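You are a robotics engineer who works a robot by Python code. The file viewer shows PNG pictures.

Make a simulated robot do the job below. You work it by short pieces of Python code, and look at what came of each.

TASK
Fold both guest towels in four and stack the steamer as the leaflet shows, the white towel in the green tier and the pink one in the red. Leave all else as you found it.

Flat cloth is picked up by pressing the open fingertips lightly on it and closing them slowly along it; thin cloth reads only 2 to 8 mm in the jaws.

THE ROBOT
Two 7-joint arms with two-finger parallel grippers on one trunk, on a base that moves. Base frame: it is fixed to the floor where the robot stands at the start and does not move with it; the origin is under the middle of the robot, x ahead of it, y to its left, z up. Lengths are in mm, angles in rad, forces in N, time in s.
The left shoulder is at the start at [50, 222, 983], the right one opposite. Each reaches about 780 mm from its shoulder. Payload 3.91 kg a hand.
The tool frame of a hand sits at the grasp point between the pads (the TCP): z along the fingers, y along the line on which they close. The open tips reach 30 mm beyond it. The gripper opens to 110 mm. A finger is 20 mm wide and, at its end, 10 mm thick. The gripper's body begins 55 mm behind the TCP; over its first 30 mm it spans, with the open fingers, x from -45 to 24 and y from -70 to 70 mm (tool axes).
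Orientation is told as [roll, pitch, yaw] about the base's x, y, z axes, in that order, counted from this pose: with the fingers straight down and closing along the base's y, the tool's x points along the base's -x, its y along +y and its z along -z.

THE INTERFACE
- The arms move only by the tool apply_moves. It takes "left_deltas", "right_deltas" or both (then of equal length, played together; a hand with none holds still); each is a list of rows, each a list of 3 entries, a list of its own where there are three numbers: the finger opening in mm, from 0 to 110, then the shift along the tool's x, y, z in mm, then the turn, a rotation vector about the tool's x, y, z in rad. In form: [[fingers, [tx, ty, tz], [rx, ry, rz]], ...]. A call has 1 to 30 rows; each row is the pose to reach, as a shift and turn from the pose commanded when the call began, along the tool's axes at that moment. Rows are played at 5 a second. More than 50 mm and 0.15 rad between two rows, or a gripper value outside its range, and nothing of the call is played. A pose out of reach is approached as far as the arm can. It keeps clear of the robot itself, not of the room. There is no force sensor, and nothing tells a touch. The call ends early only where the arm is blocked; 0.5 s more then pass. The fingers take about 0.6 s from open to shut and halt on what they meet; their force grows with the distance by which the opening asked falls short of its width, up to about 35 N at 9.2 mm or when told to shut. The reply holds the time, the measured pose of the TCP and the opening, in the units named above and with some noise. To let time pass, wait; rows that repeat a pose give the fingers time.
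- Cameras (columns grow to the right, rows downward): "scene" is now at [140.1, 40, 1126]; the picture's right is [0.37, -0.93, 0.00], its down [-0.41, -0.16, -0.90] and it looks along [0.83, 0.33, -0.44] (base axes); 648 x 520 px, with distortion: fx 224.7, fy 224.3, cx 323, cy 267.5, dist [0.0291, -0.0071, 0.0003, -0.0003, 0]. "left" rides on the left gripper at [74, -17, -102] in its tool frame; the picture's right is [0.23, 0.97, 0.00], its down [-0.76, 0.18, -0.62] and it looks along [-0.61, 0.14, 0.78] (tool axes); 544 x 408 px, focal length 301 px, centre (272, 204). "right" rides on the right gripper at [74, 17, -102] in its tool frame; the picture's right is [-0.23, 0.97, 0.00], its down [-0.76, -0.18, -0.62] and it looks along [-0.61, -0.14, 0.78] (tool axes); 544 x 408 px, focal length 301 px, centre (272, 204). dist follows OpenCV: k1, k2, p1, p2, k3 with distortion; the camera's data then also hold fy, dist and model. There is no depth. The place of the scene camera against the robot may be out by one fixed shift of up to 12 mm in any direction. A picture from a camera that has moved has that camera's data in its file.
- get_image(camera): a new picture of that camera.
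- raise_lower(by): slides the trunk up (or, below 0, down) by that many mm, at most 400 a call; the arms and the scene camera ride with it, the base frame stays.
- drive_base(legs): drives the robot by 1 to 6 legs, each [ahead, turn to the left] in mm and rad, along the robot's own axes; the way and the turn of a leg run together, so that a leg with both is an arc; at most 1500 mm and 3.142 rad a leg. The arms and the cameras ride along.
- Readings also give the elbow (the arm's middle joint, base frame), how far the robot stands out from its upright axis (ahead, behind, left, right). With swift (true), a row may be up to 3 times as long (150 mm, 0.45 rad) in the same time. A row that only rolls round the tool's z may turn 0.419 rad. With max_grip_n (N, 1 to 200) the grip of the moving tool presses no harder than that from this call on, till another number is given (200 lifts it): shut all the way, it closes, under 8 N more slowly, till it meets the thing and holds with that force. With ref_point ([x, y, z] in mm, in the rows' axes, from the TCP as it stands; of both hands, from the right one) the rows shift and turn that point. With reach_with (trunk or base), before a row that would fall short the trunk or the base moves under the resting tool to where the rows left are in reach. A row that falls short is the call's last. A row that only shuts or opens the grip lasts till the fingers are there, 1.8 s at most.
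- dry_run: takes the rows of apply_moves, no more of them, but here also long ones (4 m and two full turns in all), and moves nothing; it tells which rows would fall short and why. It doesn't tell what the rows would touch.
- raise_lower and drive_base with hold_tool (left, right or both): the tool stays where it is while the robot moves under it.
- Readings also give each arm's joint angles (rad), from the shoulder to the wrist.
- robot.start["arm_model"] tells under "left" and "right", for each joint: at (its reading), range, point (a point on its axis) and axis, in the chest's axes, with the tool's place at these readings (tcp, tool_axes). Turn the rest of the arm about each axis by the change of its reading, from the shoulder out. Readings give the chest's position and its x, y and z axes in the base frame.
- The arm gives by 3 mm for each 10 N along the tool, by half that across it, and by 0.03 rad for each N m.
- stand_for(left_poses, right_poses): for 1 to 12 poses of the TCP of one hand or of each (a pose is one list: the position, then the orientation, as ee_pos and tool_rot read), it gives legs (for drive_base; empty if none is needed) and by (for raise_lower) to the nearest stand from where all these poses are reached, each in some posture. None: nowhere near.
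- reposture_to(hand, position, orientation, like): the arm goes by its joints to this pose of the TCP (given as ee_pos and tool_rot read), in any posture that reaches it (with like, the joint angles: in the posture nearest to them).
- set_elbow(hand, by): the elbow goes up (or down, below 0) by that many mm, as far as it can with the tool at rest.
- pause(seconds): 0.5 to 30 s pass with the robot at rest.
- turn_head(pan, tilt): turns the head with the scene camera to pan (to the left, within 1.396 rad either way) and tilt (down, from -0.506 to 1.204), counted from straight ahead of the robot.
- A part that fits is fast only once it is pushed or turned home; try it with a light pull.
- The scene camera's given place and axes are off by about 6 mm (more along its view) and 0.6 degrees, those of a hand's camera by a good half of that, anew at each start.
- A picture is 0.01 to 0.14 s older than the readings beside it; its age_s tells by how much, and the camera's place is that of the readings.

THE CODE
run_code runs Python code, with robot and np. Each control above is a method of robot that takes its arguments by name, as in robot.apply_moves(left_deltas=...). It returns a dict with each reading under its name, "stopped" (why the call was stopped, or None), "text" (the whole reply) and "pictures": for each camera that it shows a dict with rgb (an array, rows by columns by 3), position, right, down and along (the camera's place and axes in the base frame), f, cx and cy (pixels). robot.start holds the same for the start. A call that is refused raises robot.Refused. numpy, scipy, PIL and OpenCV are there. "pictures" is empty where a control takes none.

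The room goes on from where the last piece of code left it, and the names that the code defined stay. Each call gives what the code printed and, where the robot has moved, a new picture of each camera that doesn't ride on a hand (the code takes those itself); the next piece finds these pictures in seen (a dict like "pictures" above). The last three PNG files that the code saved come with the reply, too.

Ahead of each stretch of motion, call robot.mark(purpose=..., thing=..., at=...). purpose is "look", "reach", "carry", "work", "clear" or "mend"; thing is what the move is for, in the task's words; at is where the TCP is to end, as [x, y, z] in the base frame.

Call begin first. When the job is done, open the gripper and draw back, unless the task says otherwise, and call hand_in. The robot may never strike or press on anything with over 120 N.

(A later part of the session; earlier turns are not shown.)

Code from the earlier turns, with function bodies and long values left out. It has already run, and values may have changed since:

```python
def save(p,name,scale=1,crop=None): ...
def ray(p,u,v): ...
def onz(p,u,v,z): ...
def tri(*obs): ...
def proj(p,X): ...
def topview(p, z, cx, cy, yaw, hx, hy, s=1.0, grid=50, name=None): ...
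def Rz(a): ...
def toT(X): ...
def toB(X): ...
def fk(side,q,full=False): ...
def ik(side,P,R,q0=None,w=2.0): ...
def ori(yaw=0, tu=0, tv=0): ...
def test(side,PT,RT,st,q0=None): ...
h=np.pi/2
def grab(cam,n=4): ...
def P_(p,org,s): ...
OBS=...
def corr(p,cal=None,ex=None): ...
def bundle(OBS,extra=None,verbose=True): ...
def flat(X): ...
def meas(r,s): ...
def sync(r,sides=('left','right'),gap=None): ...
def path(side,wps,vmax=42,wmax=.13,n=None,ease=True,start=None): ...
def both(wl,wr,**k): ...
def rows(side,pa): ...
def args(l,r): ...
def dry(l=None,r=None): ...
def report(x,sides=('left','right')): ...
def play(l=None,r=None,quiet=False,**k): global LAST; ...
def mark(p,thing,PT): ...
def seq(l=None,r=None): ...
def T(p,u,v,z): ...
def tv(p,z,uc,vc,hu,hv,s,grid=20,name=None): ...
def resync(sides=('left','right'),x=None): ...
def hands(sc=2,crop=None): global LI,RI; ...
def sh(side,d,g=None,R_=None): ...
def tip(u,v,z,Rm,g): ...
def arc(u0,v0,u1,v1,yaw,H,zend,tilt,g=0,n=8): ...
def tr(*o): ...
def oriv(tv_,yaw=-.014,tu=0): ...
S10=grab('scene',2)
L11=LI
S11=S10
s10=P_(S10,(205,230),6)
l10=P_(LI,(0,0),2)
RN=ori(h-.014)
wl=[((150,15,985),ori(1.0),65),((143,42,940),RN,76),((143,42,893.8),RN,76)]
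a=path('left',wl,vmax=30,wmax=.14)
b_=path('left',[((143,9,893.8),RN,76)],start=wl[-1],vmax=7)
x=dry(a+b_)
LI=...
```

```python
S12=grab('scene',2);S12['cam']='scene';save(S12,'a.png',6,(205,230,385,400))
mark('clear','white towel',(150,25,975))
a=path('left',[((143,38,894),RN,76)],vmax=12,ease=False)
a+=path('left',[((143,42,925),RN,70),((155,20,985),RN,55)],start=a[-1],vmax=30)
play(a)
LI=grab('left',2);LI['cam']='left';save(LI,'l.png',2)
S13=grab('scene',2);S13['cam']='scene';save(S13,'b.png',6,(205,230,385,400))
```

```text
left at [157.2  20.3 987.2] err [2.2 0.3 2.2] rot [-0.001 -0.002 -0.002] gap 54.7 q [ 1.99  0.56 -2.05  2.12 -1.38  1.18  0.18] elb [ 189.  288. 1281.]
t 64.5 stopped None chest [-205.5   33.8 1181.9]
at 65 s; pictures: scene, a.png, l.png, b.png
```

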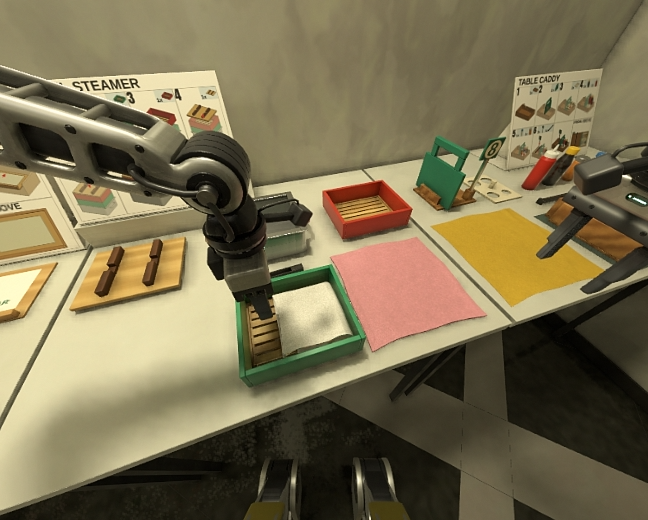

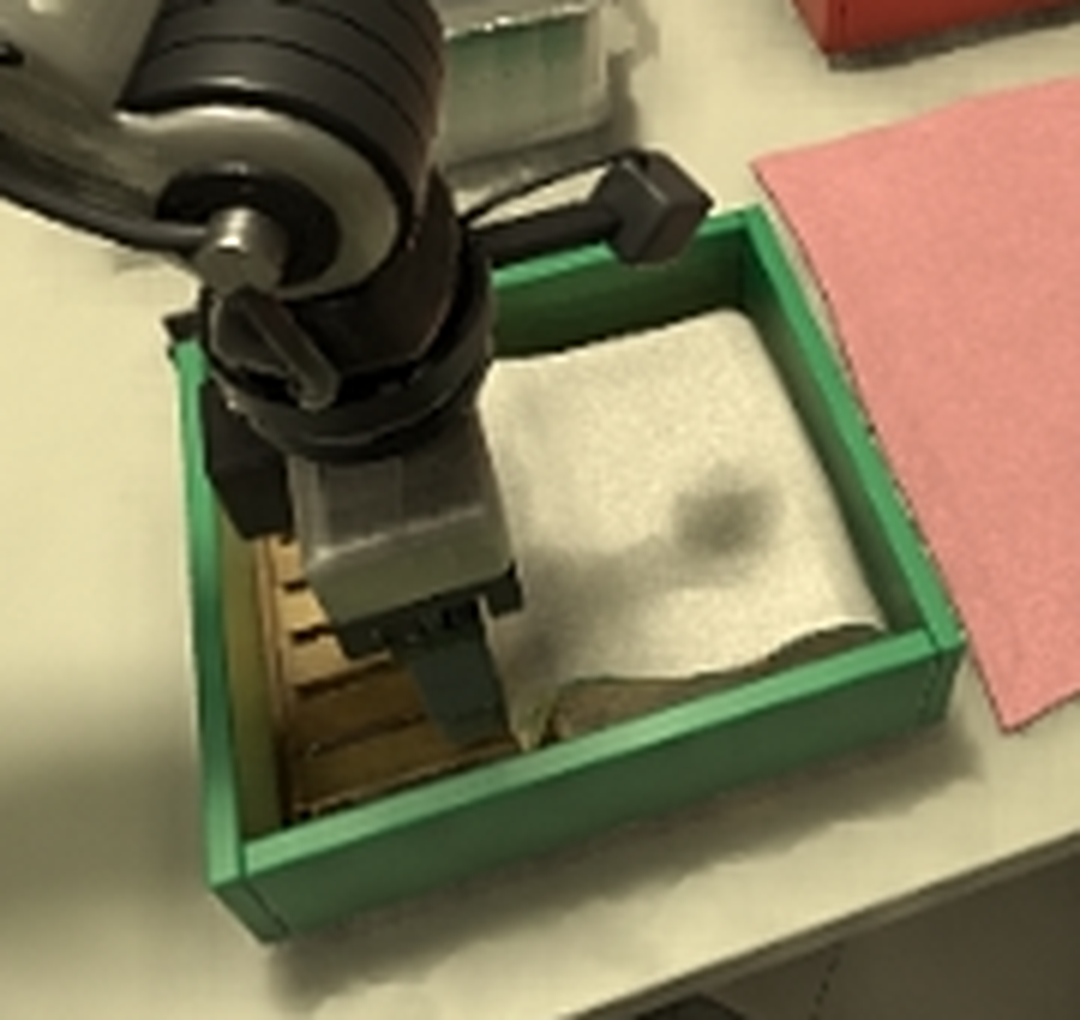

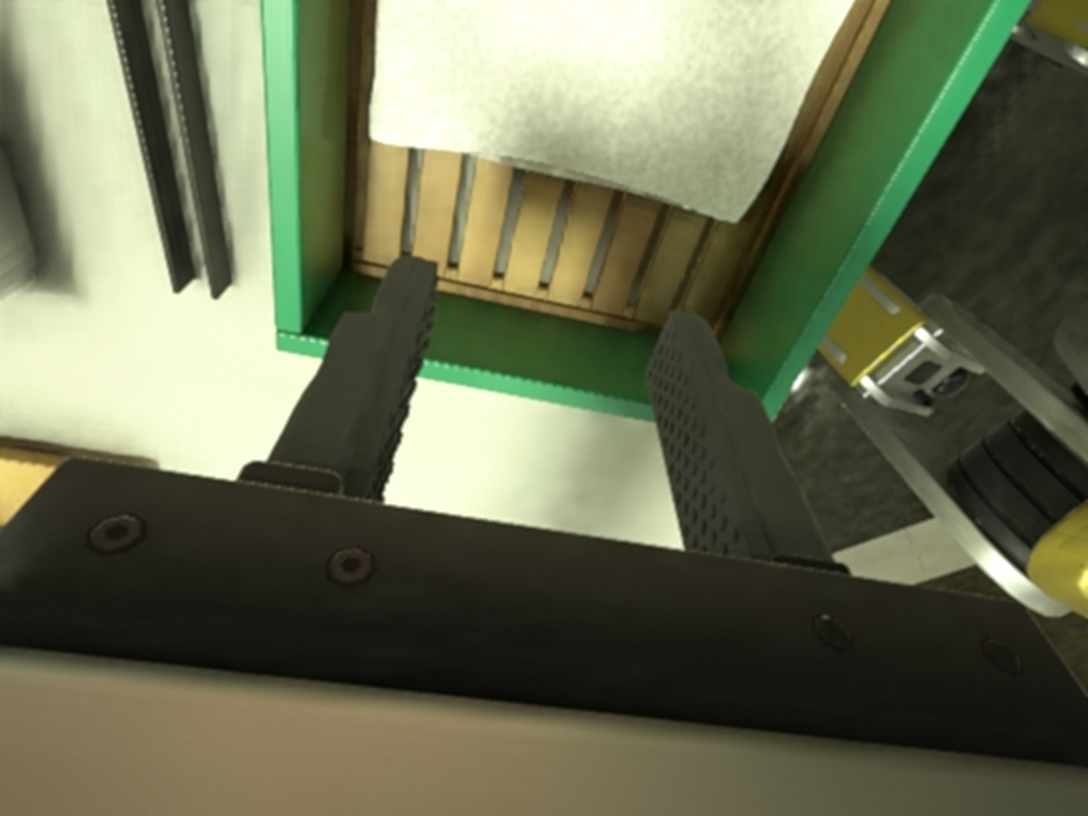

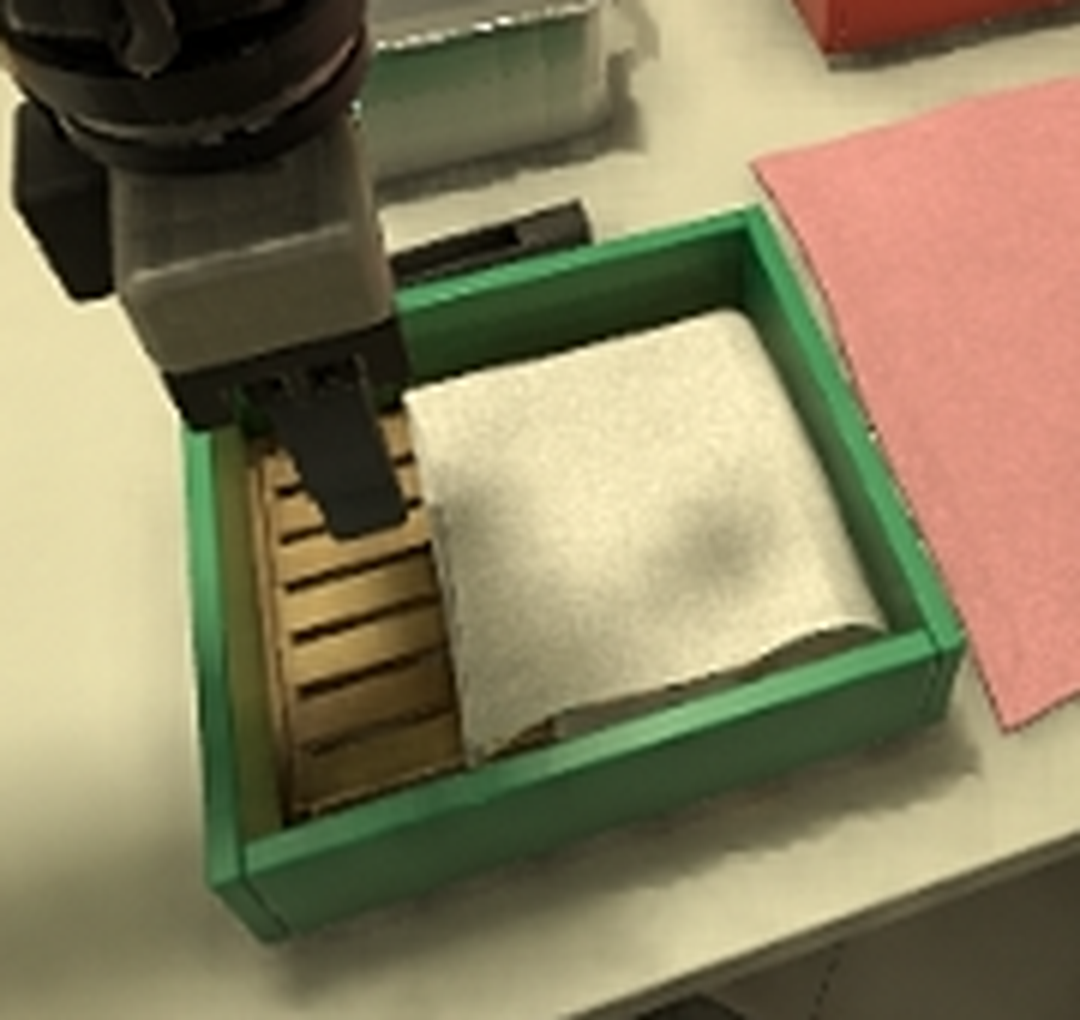

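```python
print(T(S13,205+470/6,230+765/6,866),T(S13,205+555/6,230+735/6,865),tr((S13,205+404/6,230+394/6),(LI,370/2,139/2)))
wl=[((215,-90,985),ori(h),52),((278,-174,945),ori(h),50)]
wr=[((170,-397,1020),ori(-h),52),((272,-396,945),ori(-h),50)]
a,b=both(wl,wr,vmax=36)
x=dry(a+[((278,-174,883),ori(h),50)],b+[((272,-396,883),ori(-h),50)])
if x['text'].startswith('every'):
    mark('reach','pink towel',(275,-285,883))
    play(a,b);hands()
    LP,RP=LI,RI
```

```text
[ 87.066  15.258 866.   ] [ 87.848 -11.359 865.   ] (array([219.3,   9.5, 879. ]), array([0.3, 0.3]))
every row is in reach
left at [ 279.3 -175.3  945.7] err [ 1.3 -1.3  0.7] rot [ 0.001 -0.004 -0.003] gap 50.1 q [ 1.66 -0.11 -1.96  0.89 -1.25  1.32 -0.31] elb [ 180.   85. 1201.]
right at [ 272.9 -394.9  944.6] err [ 0.9  1.1 -0.4] rot [-0.001  0.002 -0.006] gap 50.2 q [ 1.57  0.5  -1.77  0.91 -1.45  1.41 -1.49] elb [ -14. -396. 1180.]
t 67.5 stopped None chest [-205.3   33.3 1183.1]
at 67 s; pictures: scene, l.png, r.png
```

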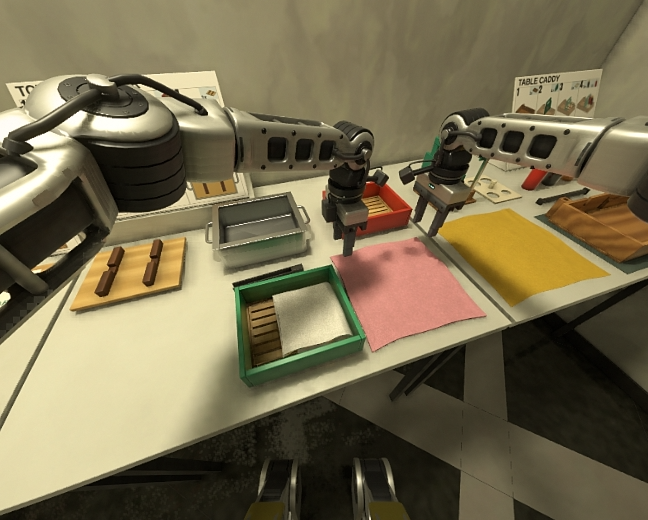

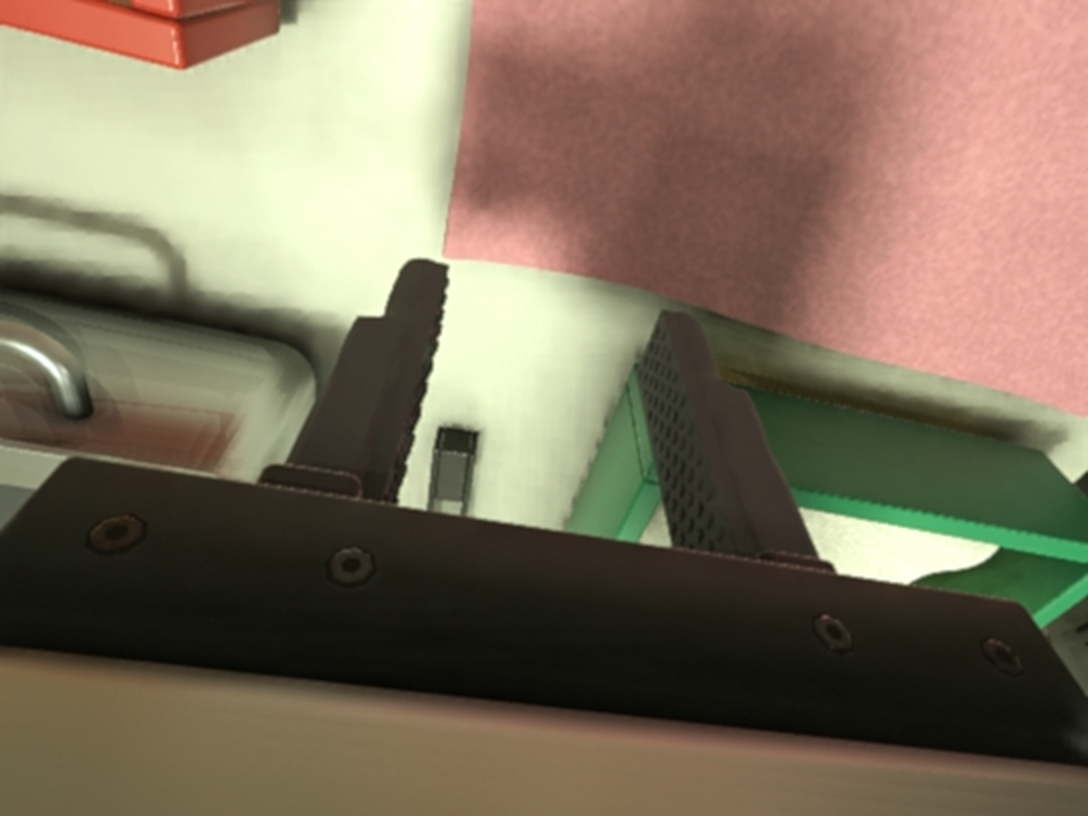

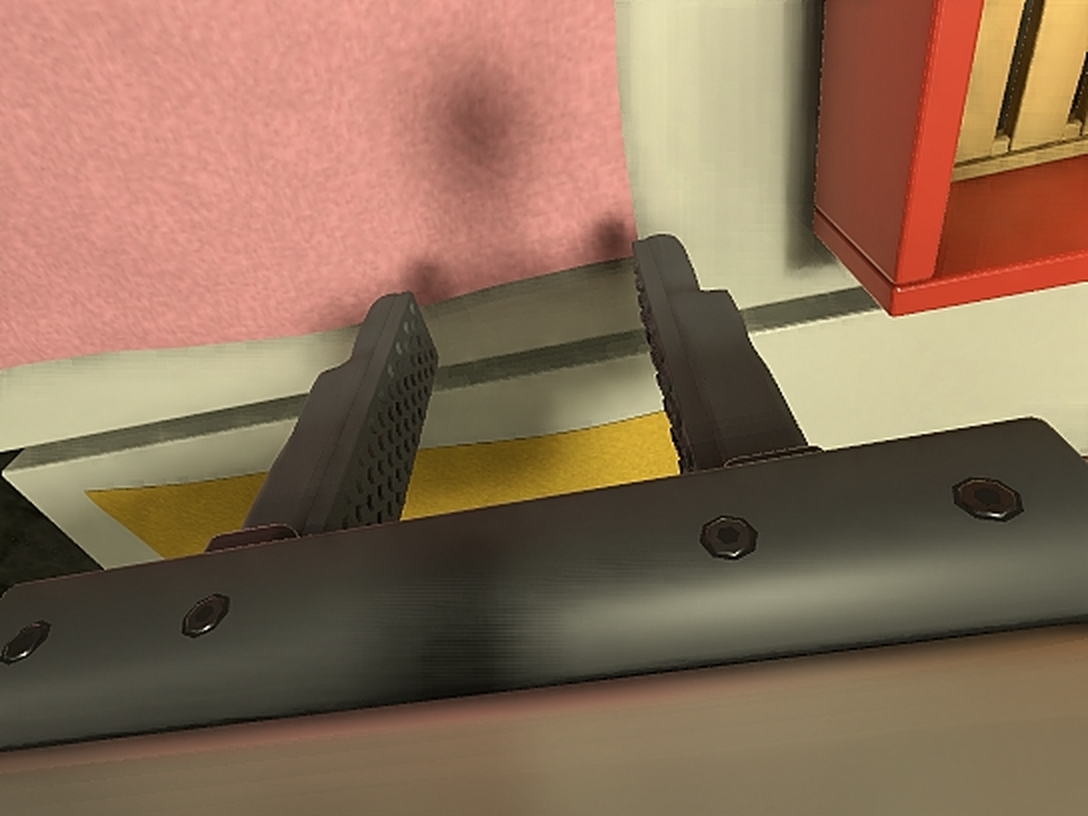

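```python
lp=P_(LP,(0,0),2);rp=P_(RP,(0,0),2)
for q in [(443,257),(462,140),(560,270),(660,295)]:print('L',T(*lp(*q),855.5))
for q in [(637,256),(626,150),(540,272),(440,300)]:print('R',T(*rp(*q),855.5))
OBS['pFL']+=[lp(443,257)];OBS['rNLt']+=[lp(184,70)];OBS['rNRt']+=[rp(891,316)]
XB=bundle(OBS,flat)
```

```text
L [ 310.843 -156.214  855.5  ]
L [ 310.042 -195.239  855.5  ]
L [ 270.685 -160.825  855.5  ]
L [ 233.644 -159.745  855.5  ]
R [ 303.543 -415.694  855.5  ]
R [ 305.115 -381.155  855.5  ]
R [ 270.503 -413.618  855.5  ]
R [ 233.733 -415.637  855.5  ]
{'scene': array([ 1.723,  3.199,  4.632,  0.012, -0.009,  0.007]), 'left': array([-1.069,  1.012, -2.318,  0.002,  0.001, -0.002]), 'right': array([2.096, 2.954, 2.944, 0.002, 0.002, 0.005])} 55.29320927624322
wNL [ 54.  423.9 856.3] [0.5, 0.4, 0.5, 0.4, 0.2]
wNR [ 48.4 165.7 857. ] [0.9, 0.4, 0.4, 0.6, 0.2]
wFR [311.6 154.9 855.7] [0.4, 0.8, 0.6, 0.4, 0.1]
pNL [  47.9 -145.3  856.3] [0.2, 0.9, 0.3, 0.2]
pFR [ 303.3 -414.1  857.7] [1.0, 0.4, 0.5, 0.2]
gNLt [ 58.8  81.1 915.9] [0.9, 0.9, 0.3]
gNRt [  56.  -126.8  915.6] [0.4, 0.4, 0.2]
gFRt [ 234.5 -131.   915.4] [0.5, 0.2, 0.4, 0.8, 0.2]
gFLt [238.3  78.  915.5] [0.3, 0.5, 0.5, 0.5, 0.4]
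gNLb [ 60.3  80.9 861.9] [0.4, 0.1, 0.2, 0.4]
rNLt [ 360.  -211.2  915.6] [0.2, 0.3, 1.4, 1.7, 0.1]
rNRt [ 358.9 -418.4  915.7] [0.4, 0.4, 0.0, 0.1]
rFLt [ 538.  -212.2  915.7] [0.5, 0.9, 0.4]
rFRt [ 535.7 -421.2  915.6] [1.0, 0.4, 0.2, 0.0]
lNL [337.6 418.7 864.7] [0.3, 0.8, 0.4, 0.7, 0.0]
lNR [334.  209.8 864.3] [0.6, 1.4, 0.2, 0.2, 0.8, 0.0]
lFR [514.4 207.4 864.6] [0.7, 0.5, 0.4, 0.4, 0.5]
kNR [ 348.7 -109.6  929.9] [1.7, 1.2, 1.7, 0.1, 0.2]
kFR [ 542.7 -113.4  929.6] [0.6, 1.0, 0.6, 0.5]
wFL [318.2 414.8 857.1] [0.4, 1.0, 0.3, 0.1]
pFL [ 310.2 -155.3  856.2] [0.4, 0.4, 0.3, 0.2]
kNL [353.7 111.6 929.7] [0.9, 0.6]
kFL [544.3 111.  929.6] [1.2, 0.7]
pNR [  40.3 -404.   858.9] [0.4, 0.4, 0.4]
at 67 s; pictures: none, as the robot has not moved
```

```python
mark('reach','pink towel',(275,-286,883))
a,b=both([((278,-176,889),ori(h),50)],[((273,-397,889),ori(-h),50)],vmax=25)
a+=[(np.array([278,-176,881.7]),ori(h),50)];b+=[(np.array([273,-397,882.3]),ori(-h),50)]
play(a,b)
mark('work','pink towel',(275,-286,883))
gs=[44,37,30,23,16,9,3,0]
play([sh('left',(0,0,0),g) for g in gs],[sh('right',(0,0,0),g) for g in gs])
hands()
S14=grab('scene',2);S14['cam']='scene';tv(S14,856,190,-280,170,170,3,name='a.png')
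```

```text
left at [ 278.  -176.   883.9] err [-0.  -0.   2.2] rot [-0.001 -0.004 -0.003] gap 49.9 q [ 1.52 -0.16 -2.    0.78 -1.3   1.24 -0.34] elb [ 165.   76. 1161.]
right at [ 274.2 -396.1  883.4] err [1.2 0.9 1.1] rot [-0.001  0.    -0.006] gap 50.2 q [ 1.45  0.45 -1.77  0.81 -1.47  1.31 -1.54] elb [  -7. -386. 1146.]
t 68.9 stopped None chest [-205.5   33.9 1183.6]
left at [ 277.8 -176.4  883.9] err [-0.2 -0.4  2.2] rot [-0.002  0.    -0.006] gap 4.7 q [ 1.52 -0.16 -2.    0.78 -1.3   1.24 -0.35] elb [ 167.   77. 1161.]
right at [ 273.9 -396.   884.2] err [0.9 1.  1.9] rot [ 0.002 -0.005 -0.003] gap 6.0 q [ 1.45  0.45 -1.77  0.81 -1.47  1.31 -1.54] elb [  -6. -386. 1144.]
t 81.5 stopped None chest [-205.5   34.  1183.4]
at 82 s; pictures: scene, l.png, r.png, a.png
```

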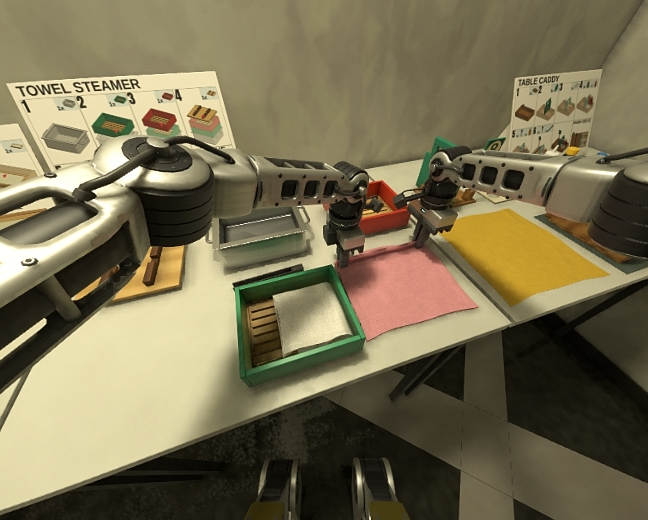

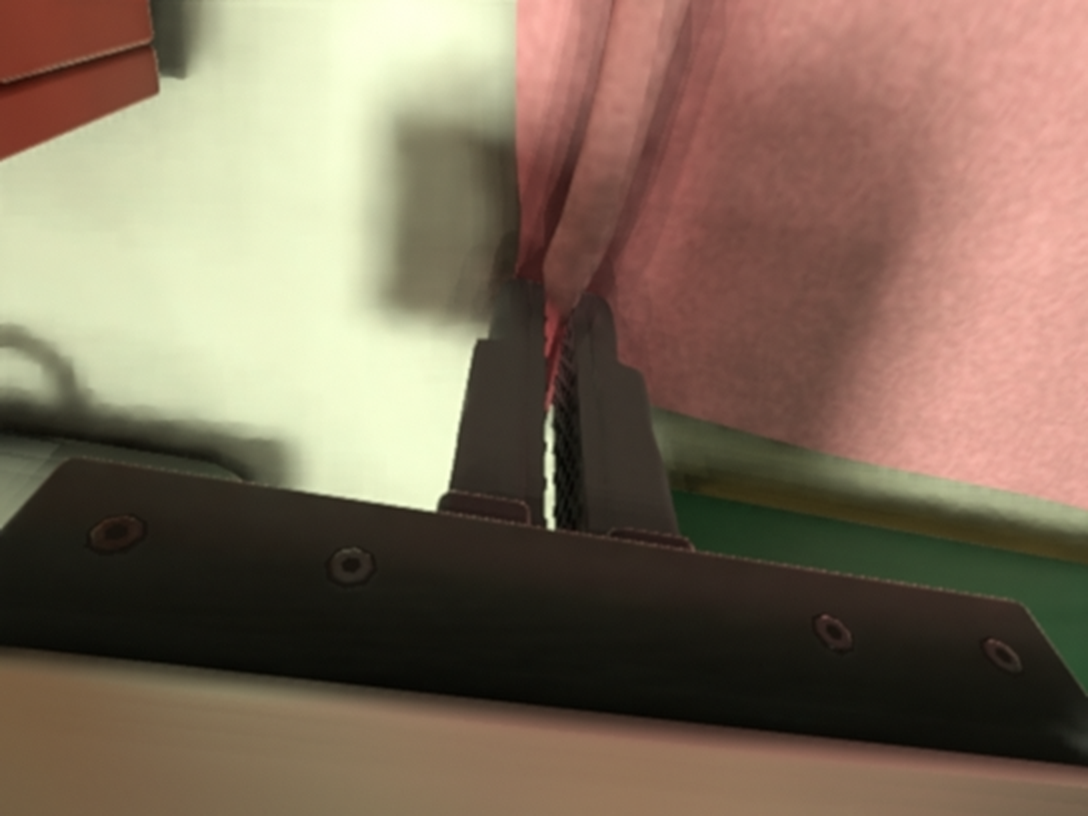

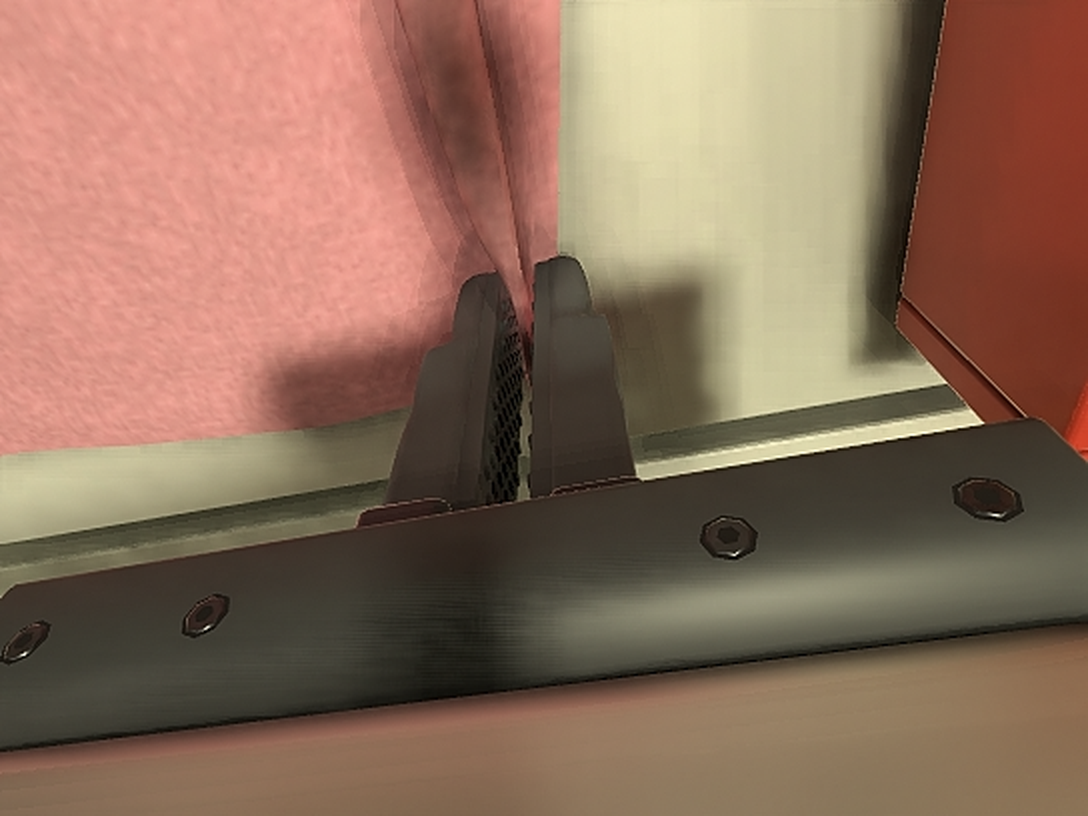

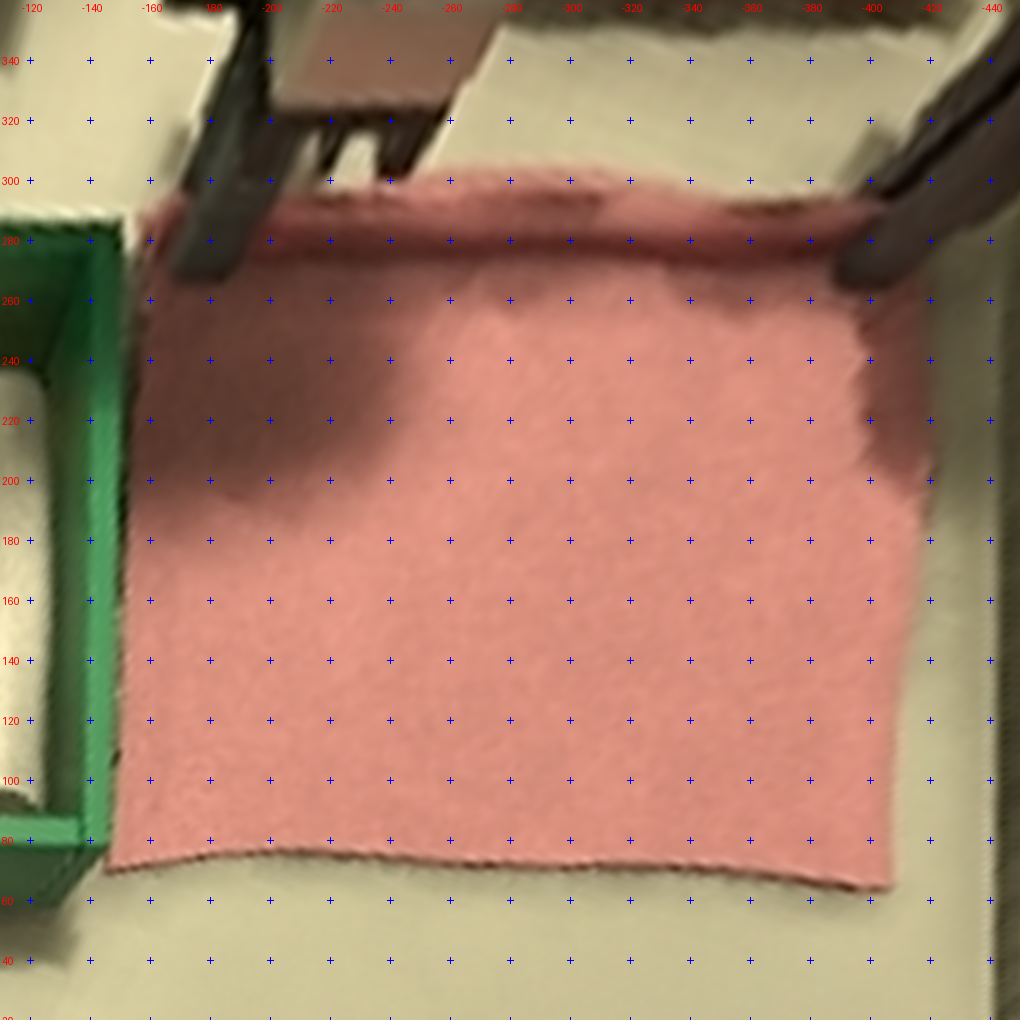

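```python
wl=arc(278,-176,130,-170,h,68,19,.44);wr=arc(273,-397,121.5,-391,-h,68,19,.44)
a,b=both(wl,wr,vmax=17)
print(len(a));x=dry(a,b)
if x['text'].startswith('every'):
    mark('work','pink towel',(a[-1][0]+b[-1][0])/2)
    play(a,b);hands()
```

```text
15
every row is in reach
left at [ 118.1 -169.   900.4] err [0.8 1.  0.8] rot [-0.    -0.    -0.001] gap 4.6 q [ 1.72 -0.25 -2.07  1.63 -1.82  1.3   0.71] elb [ 152.   54. 1215.]
right at [ 107.9 -393.1  900.4] err [-0.8 -2.1  0.8] rot [0.006 0.002 0.002] gap 4.3 q [ 1.51  1.29 -1.9   2.02 -2.    0.84 -1.  ] elb [-226. -488. 1169.]
t 85.0 stopped None chest [-205.3   34.6 1183.6]
at 85 s; pictures: scene, l.png, r.png
```

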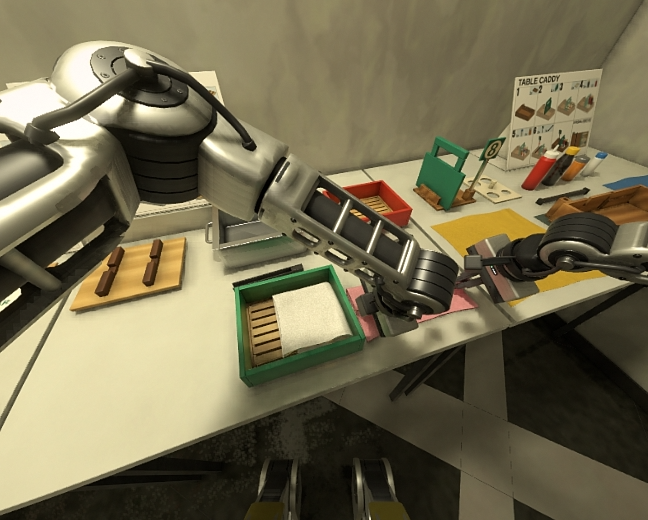

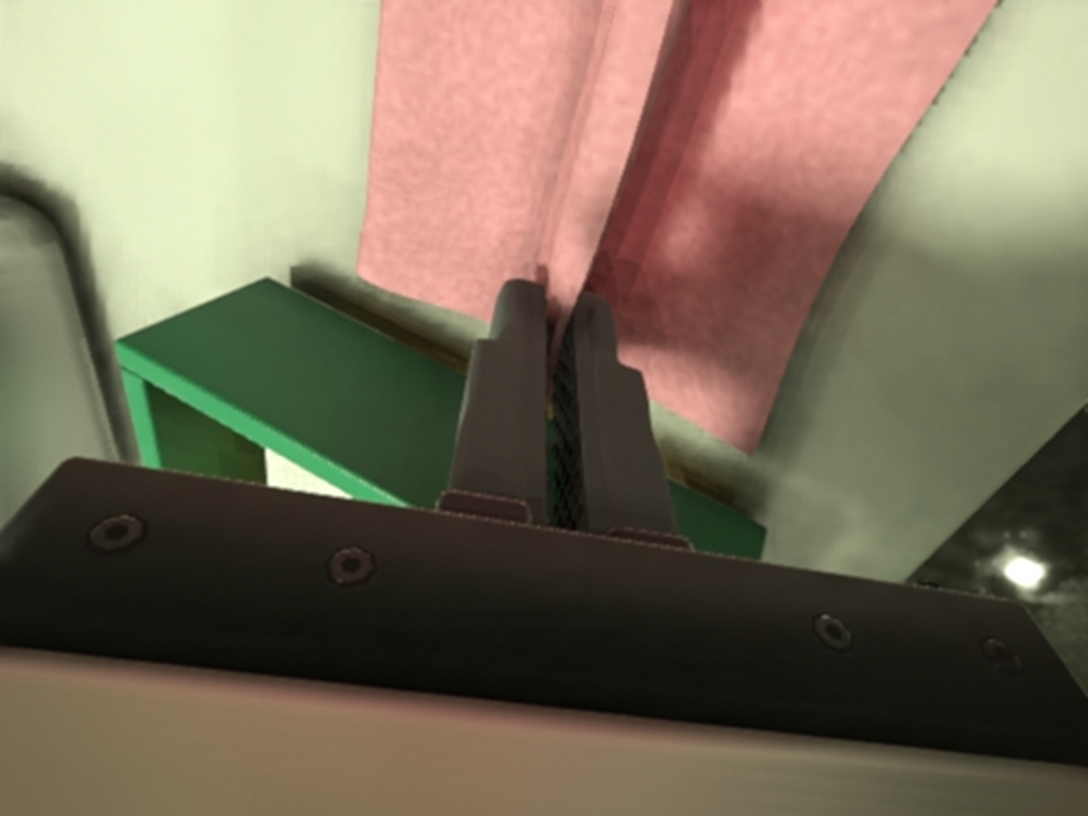

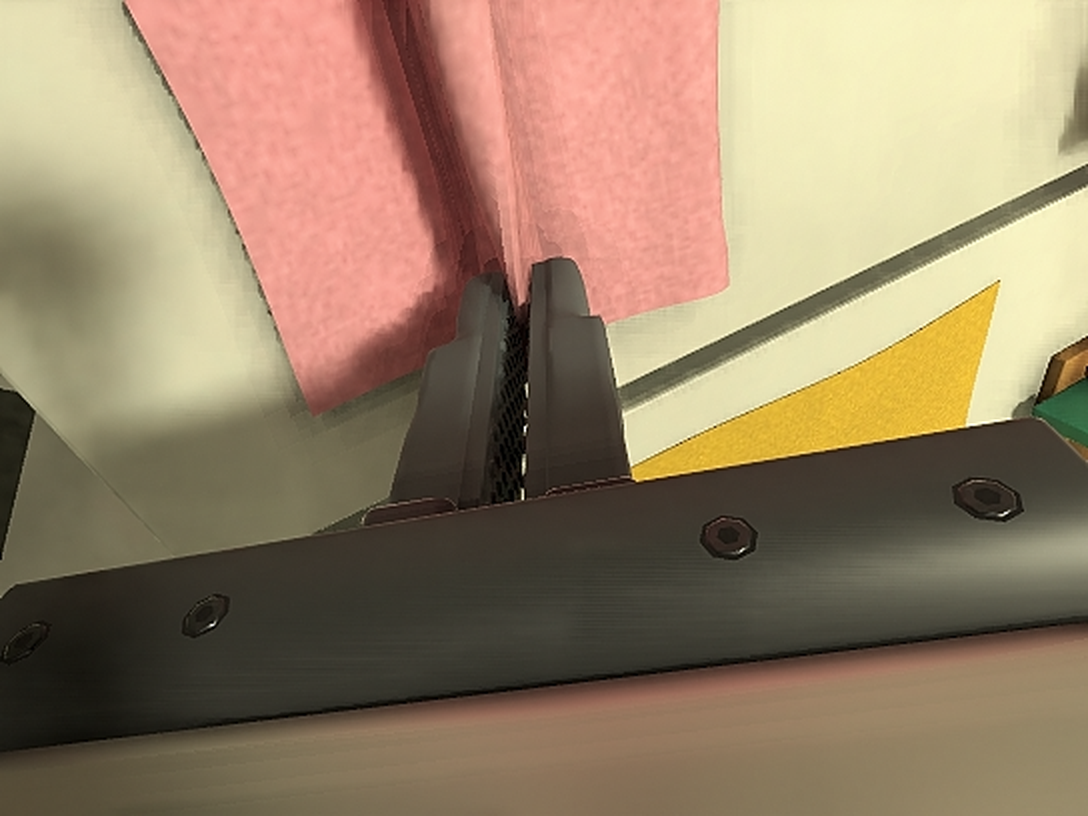

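```python
print(T(LI,752/2,457/2,855),T(LI,358/2,273/2,860),T(RI,313/2,416/2,855),T(RI,730/2,287/2,860))
st=[((-1,0,2),16),((-6,0,8),34),((-15,0,13),55),((-31,0,14),55),((-47,0,16),55)]
a=[sh('left',d,g) for d,g in st];b=[sh('right',d,g) for d,g in st]
PL=a[-1][0];PR=b[-1][0]
wl=[(PL+[-10,0,55],ori(h,.35),55),((110,-30,1050),ori(.8,.1),55),((190,180,1100),ori(-.1),55)]
wr=[(PR+[-10,3,48],ori(-h*.9,.33),55),((100,-330,985),ori(-.6,.12),55),((146,-283,955),ori(-.035),55)]
n=max(len(path('left',wl,start=a[-1])),len(path('right',wr,start=b[-1])))
a2=path('left',wl,start=a[-1],n=n);b2=path('right',wr,start=b[-1],n=n)
print(n);x=dry(a+a2,b+b2)
if x['text'].startswith('every'):
    mark('clear','pink towel',(PL+PR)/2)
    play(a,b);hands()
```

```text
[  68.422 -145.039  855.   ] [ 198.787 -149.301  860.   ] [  61.441 -405.257  855.   ] [ 188.591 -421.345  860.   ]
16
every row is in reach
left at [  71.7 -169.8  916.6] err [1.5 0.2 1. ] rot [-0.    -0.    -0.001] gap 54.7 q [ 1.7  -0.29 -1.97  1.7  -1.83  1.42  0.8 ] elb [ 142.   43. 1214.]
right at [  61.9 -392.8  915.4] err [ 0.2 -1.8 -0.2] rot [0.001 0.003 0.001] gap 55.0 q [ 1.53  1.47 -1.89  2.18 -2.01  0.89 -1.05] elb [-282. -487. 1175.]
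t 86.5 stopped None chest [-205.    34.6 1183.6]
at 86 s; pictures: scene, l.png, r.png
```

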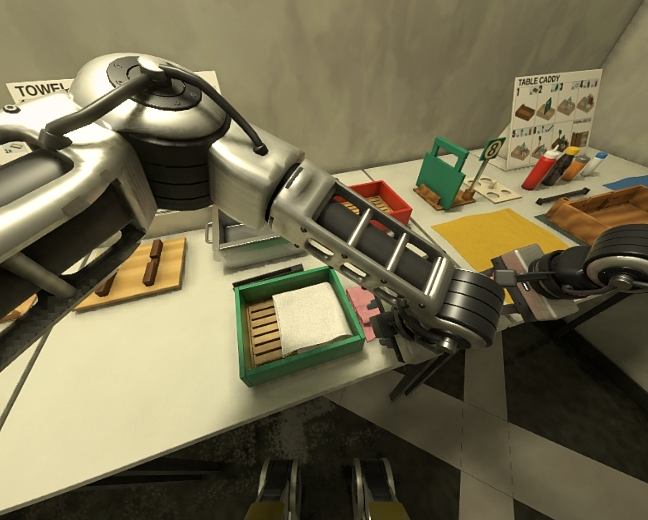

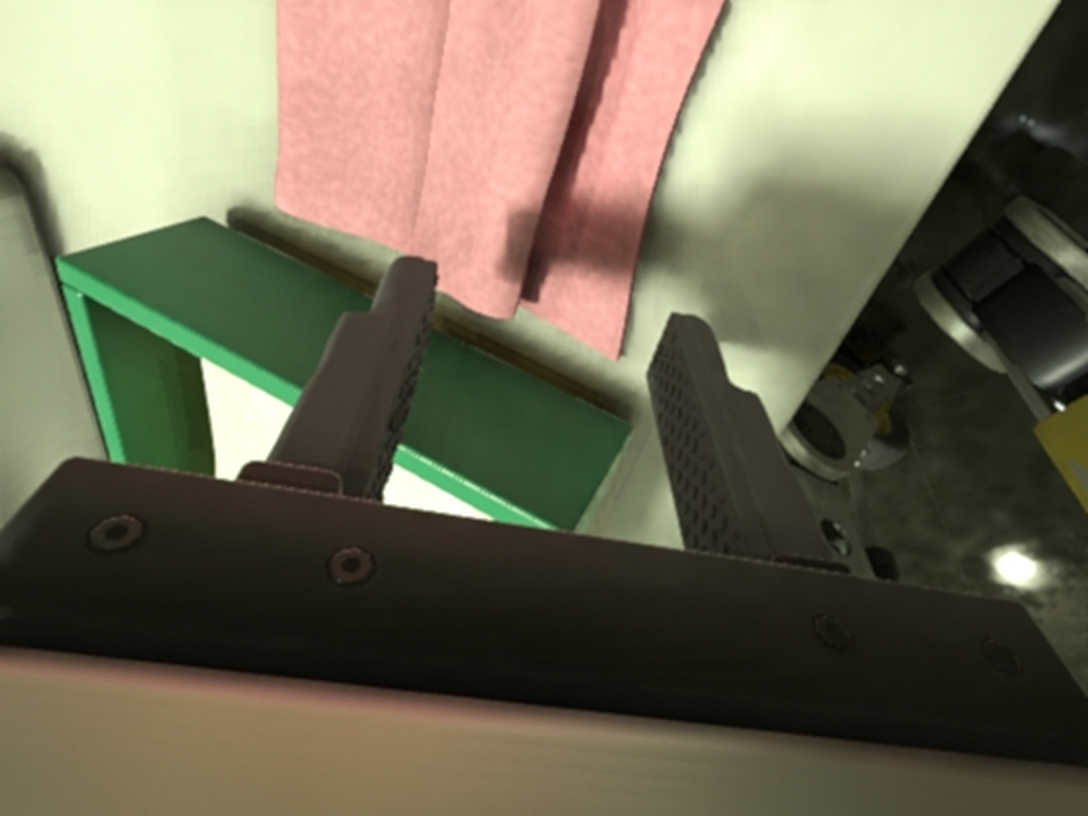

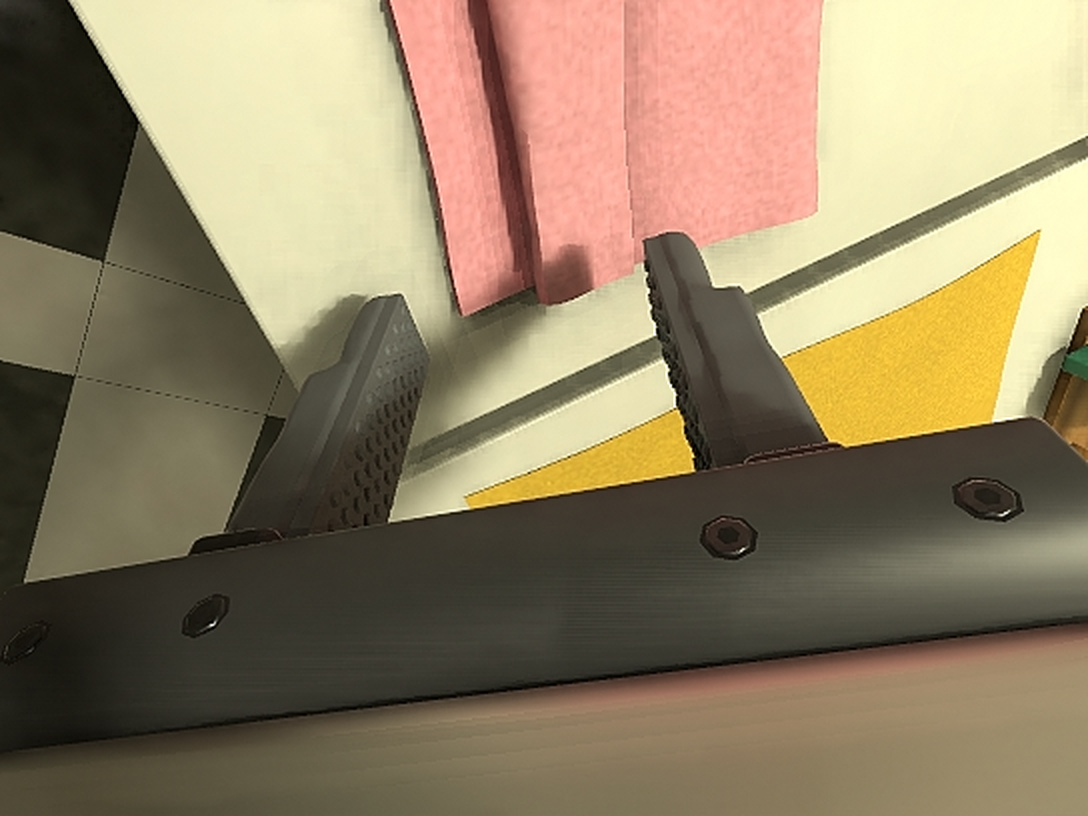

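```python
print('hem L',T(LI,518/2,310/2,863),T(LI,412/2,255/2,860),'R',T(RI,545/2,303/2,863),T(RI,634/2,272/2,860))
wr=[(PR+[-10,3,48],ori(-h*.9,.33),65),((110,-330,985),ori(-.6,.12),95),((160,-281,950),ori(-.035),110)]
n=max(len(path('left',wl)),len(path('right',wr)))
a2=path('left',wl,n=n);b2=path('right',wr,n=n)
x=dry(a2,b2)
if x['text'].startswith('every'):
    mark('mend','pink towel',wr[-1][0])
    play(a2,b2);hands()
    S15=grab('scene',3);S15['cam']='scene';tv(S15,860,140,-280,110,170,3,name='l.png')
```

```text
hem L [ 102.329 -152.02   863.   ] [ 144.076 -152.942  860.   ] R [  86.525 -407.636  863.   ] [ 118.762 -412.083  860.   ]
every row is in reach
left at [ 193.6  180.  1100. ] err [ 3.6 -0.   0. ] rot [-0.002  0.001  0.002] gap 54.7 q [ 1.84  1.22 -1.48  2.2  -1.29  1.78 -1.89] elb [ 112.  451. 1223.]
right at [ 161.2 -282.2  951.5] err [ 1.2 -1.2  1.5] rot [0.003 0.006 0.004] gap 108.6 q [ 1.62  0.75 -1.79  1.76 -1.57  1.38 -2.44] elb [ -70. -446. 1195.]
t 90.1 stopped None chest [-205.4   33.3 1188.6]
at 90 s; pictures: scene, r.png, l.png
```

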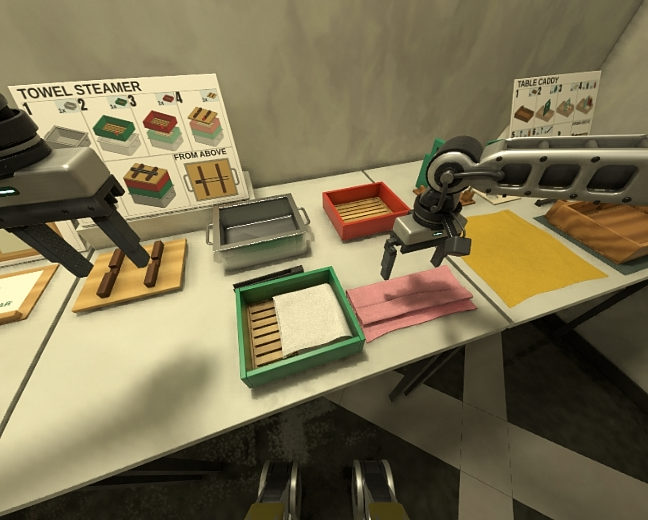

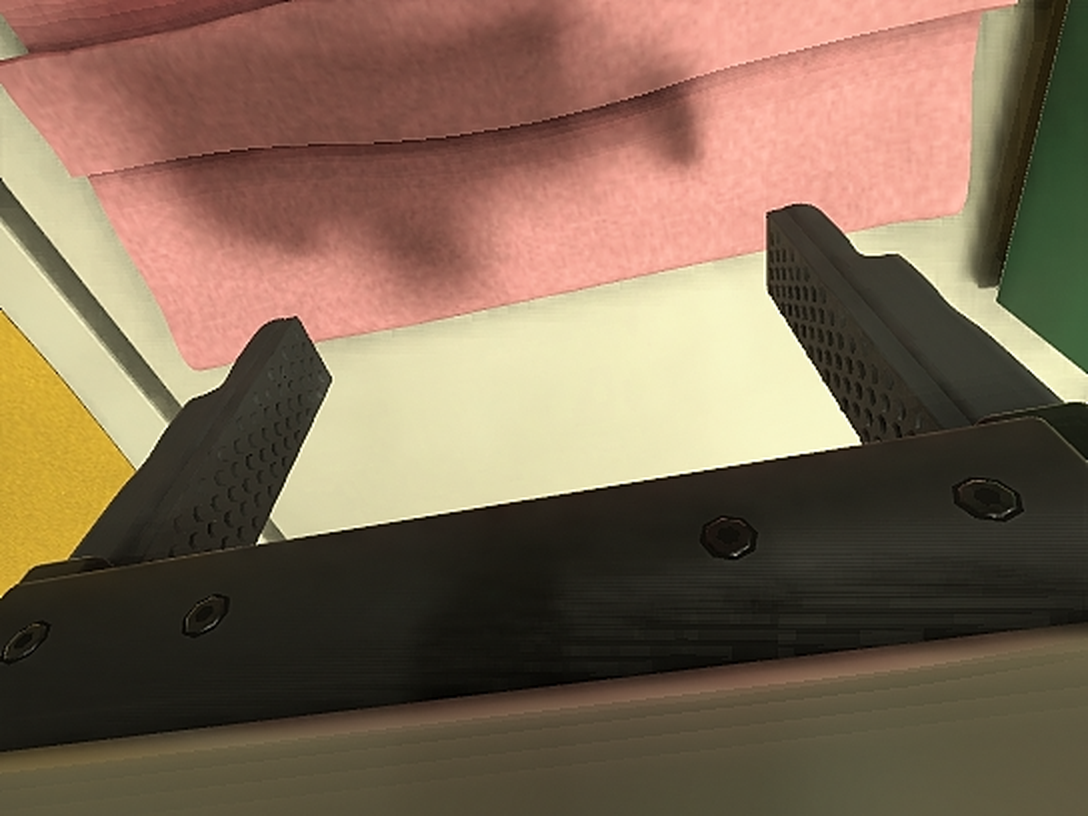

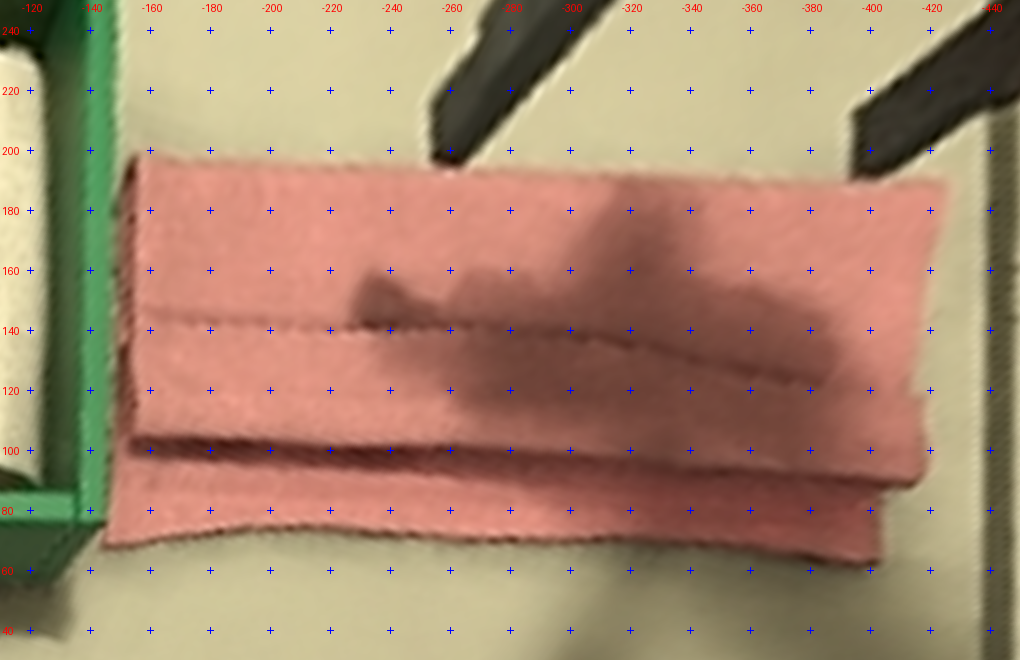

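```python
RS=ori(-.05)
mark('mend','pink towel',(90,-281,890))
a=path('right',[((155,-281,893),RS,110)],vmax=25)+[(np.array([153,-281,889.3]),RS,110)]
a+=path('right',[((105,-279,889.3),RS,110)],start=a[-1],vmax=9)
play(None,a)
RI=grab('right',2);RI['cam']='right';save(RI,'r.png',2)
S16=grab('scene',2);S16['cam']='scene';save(S16,'a.png',6,(330,235,500,360))
```

```text
right at [ 106.  -278.4  889.4] err [1.  0.6 0.1] rot [ 0.003  0.002 -0.   ] gap 108.6 q [ 1.5   0.86 -1.86  1.95 -1.74  1.27 -2.3 ] elb [-100. -463. 1171.]
t 92.9 stopped None chest [-205.6   33.4 1188.5]
at 93 s; pictures: scene, r.png, a.png
```

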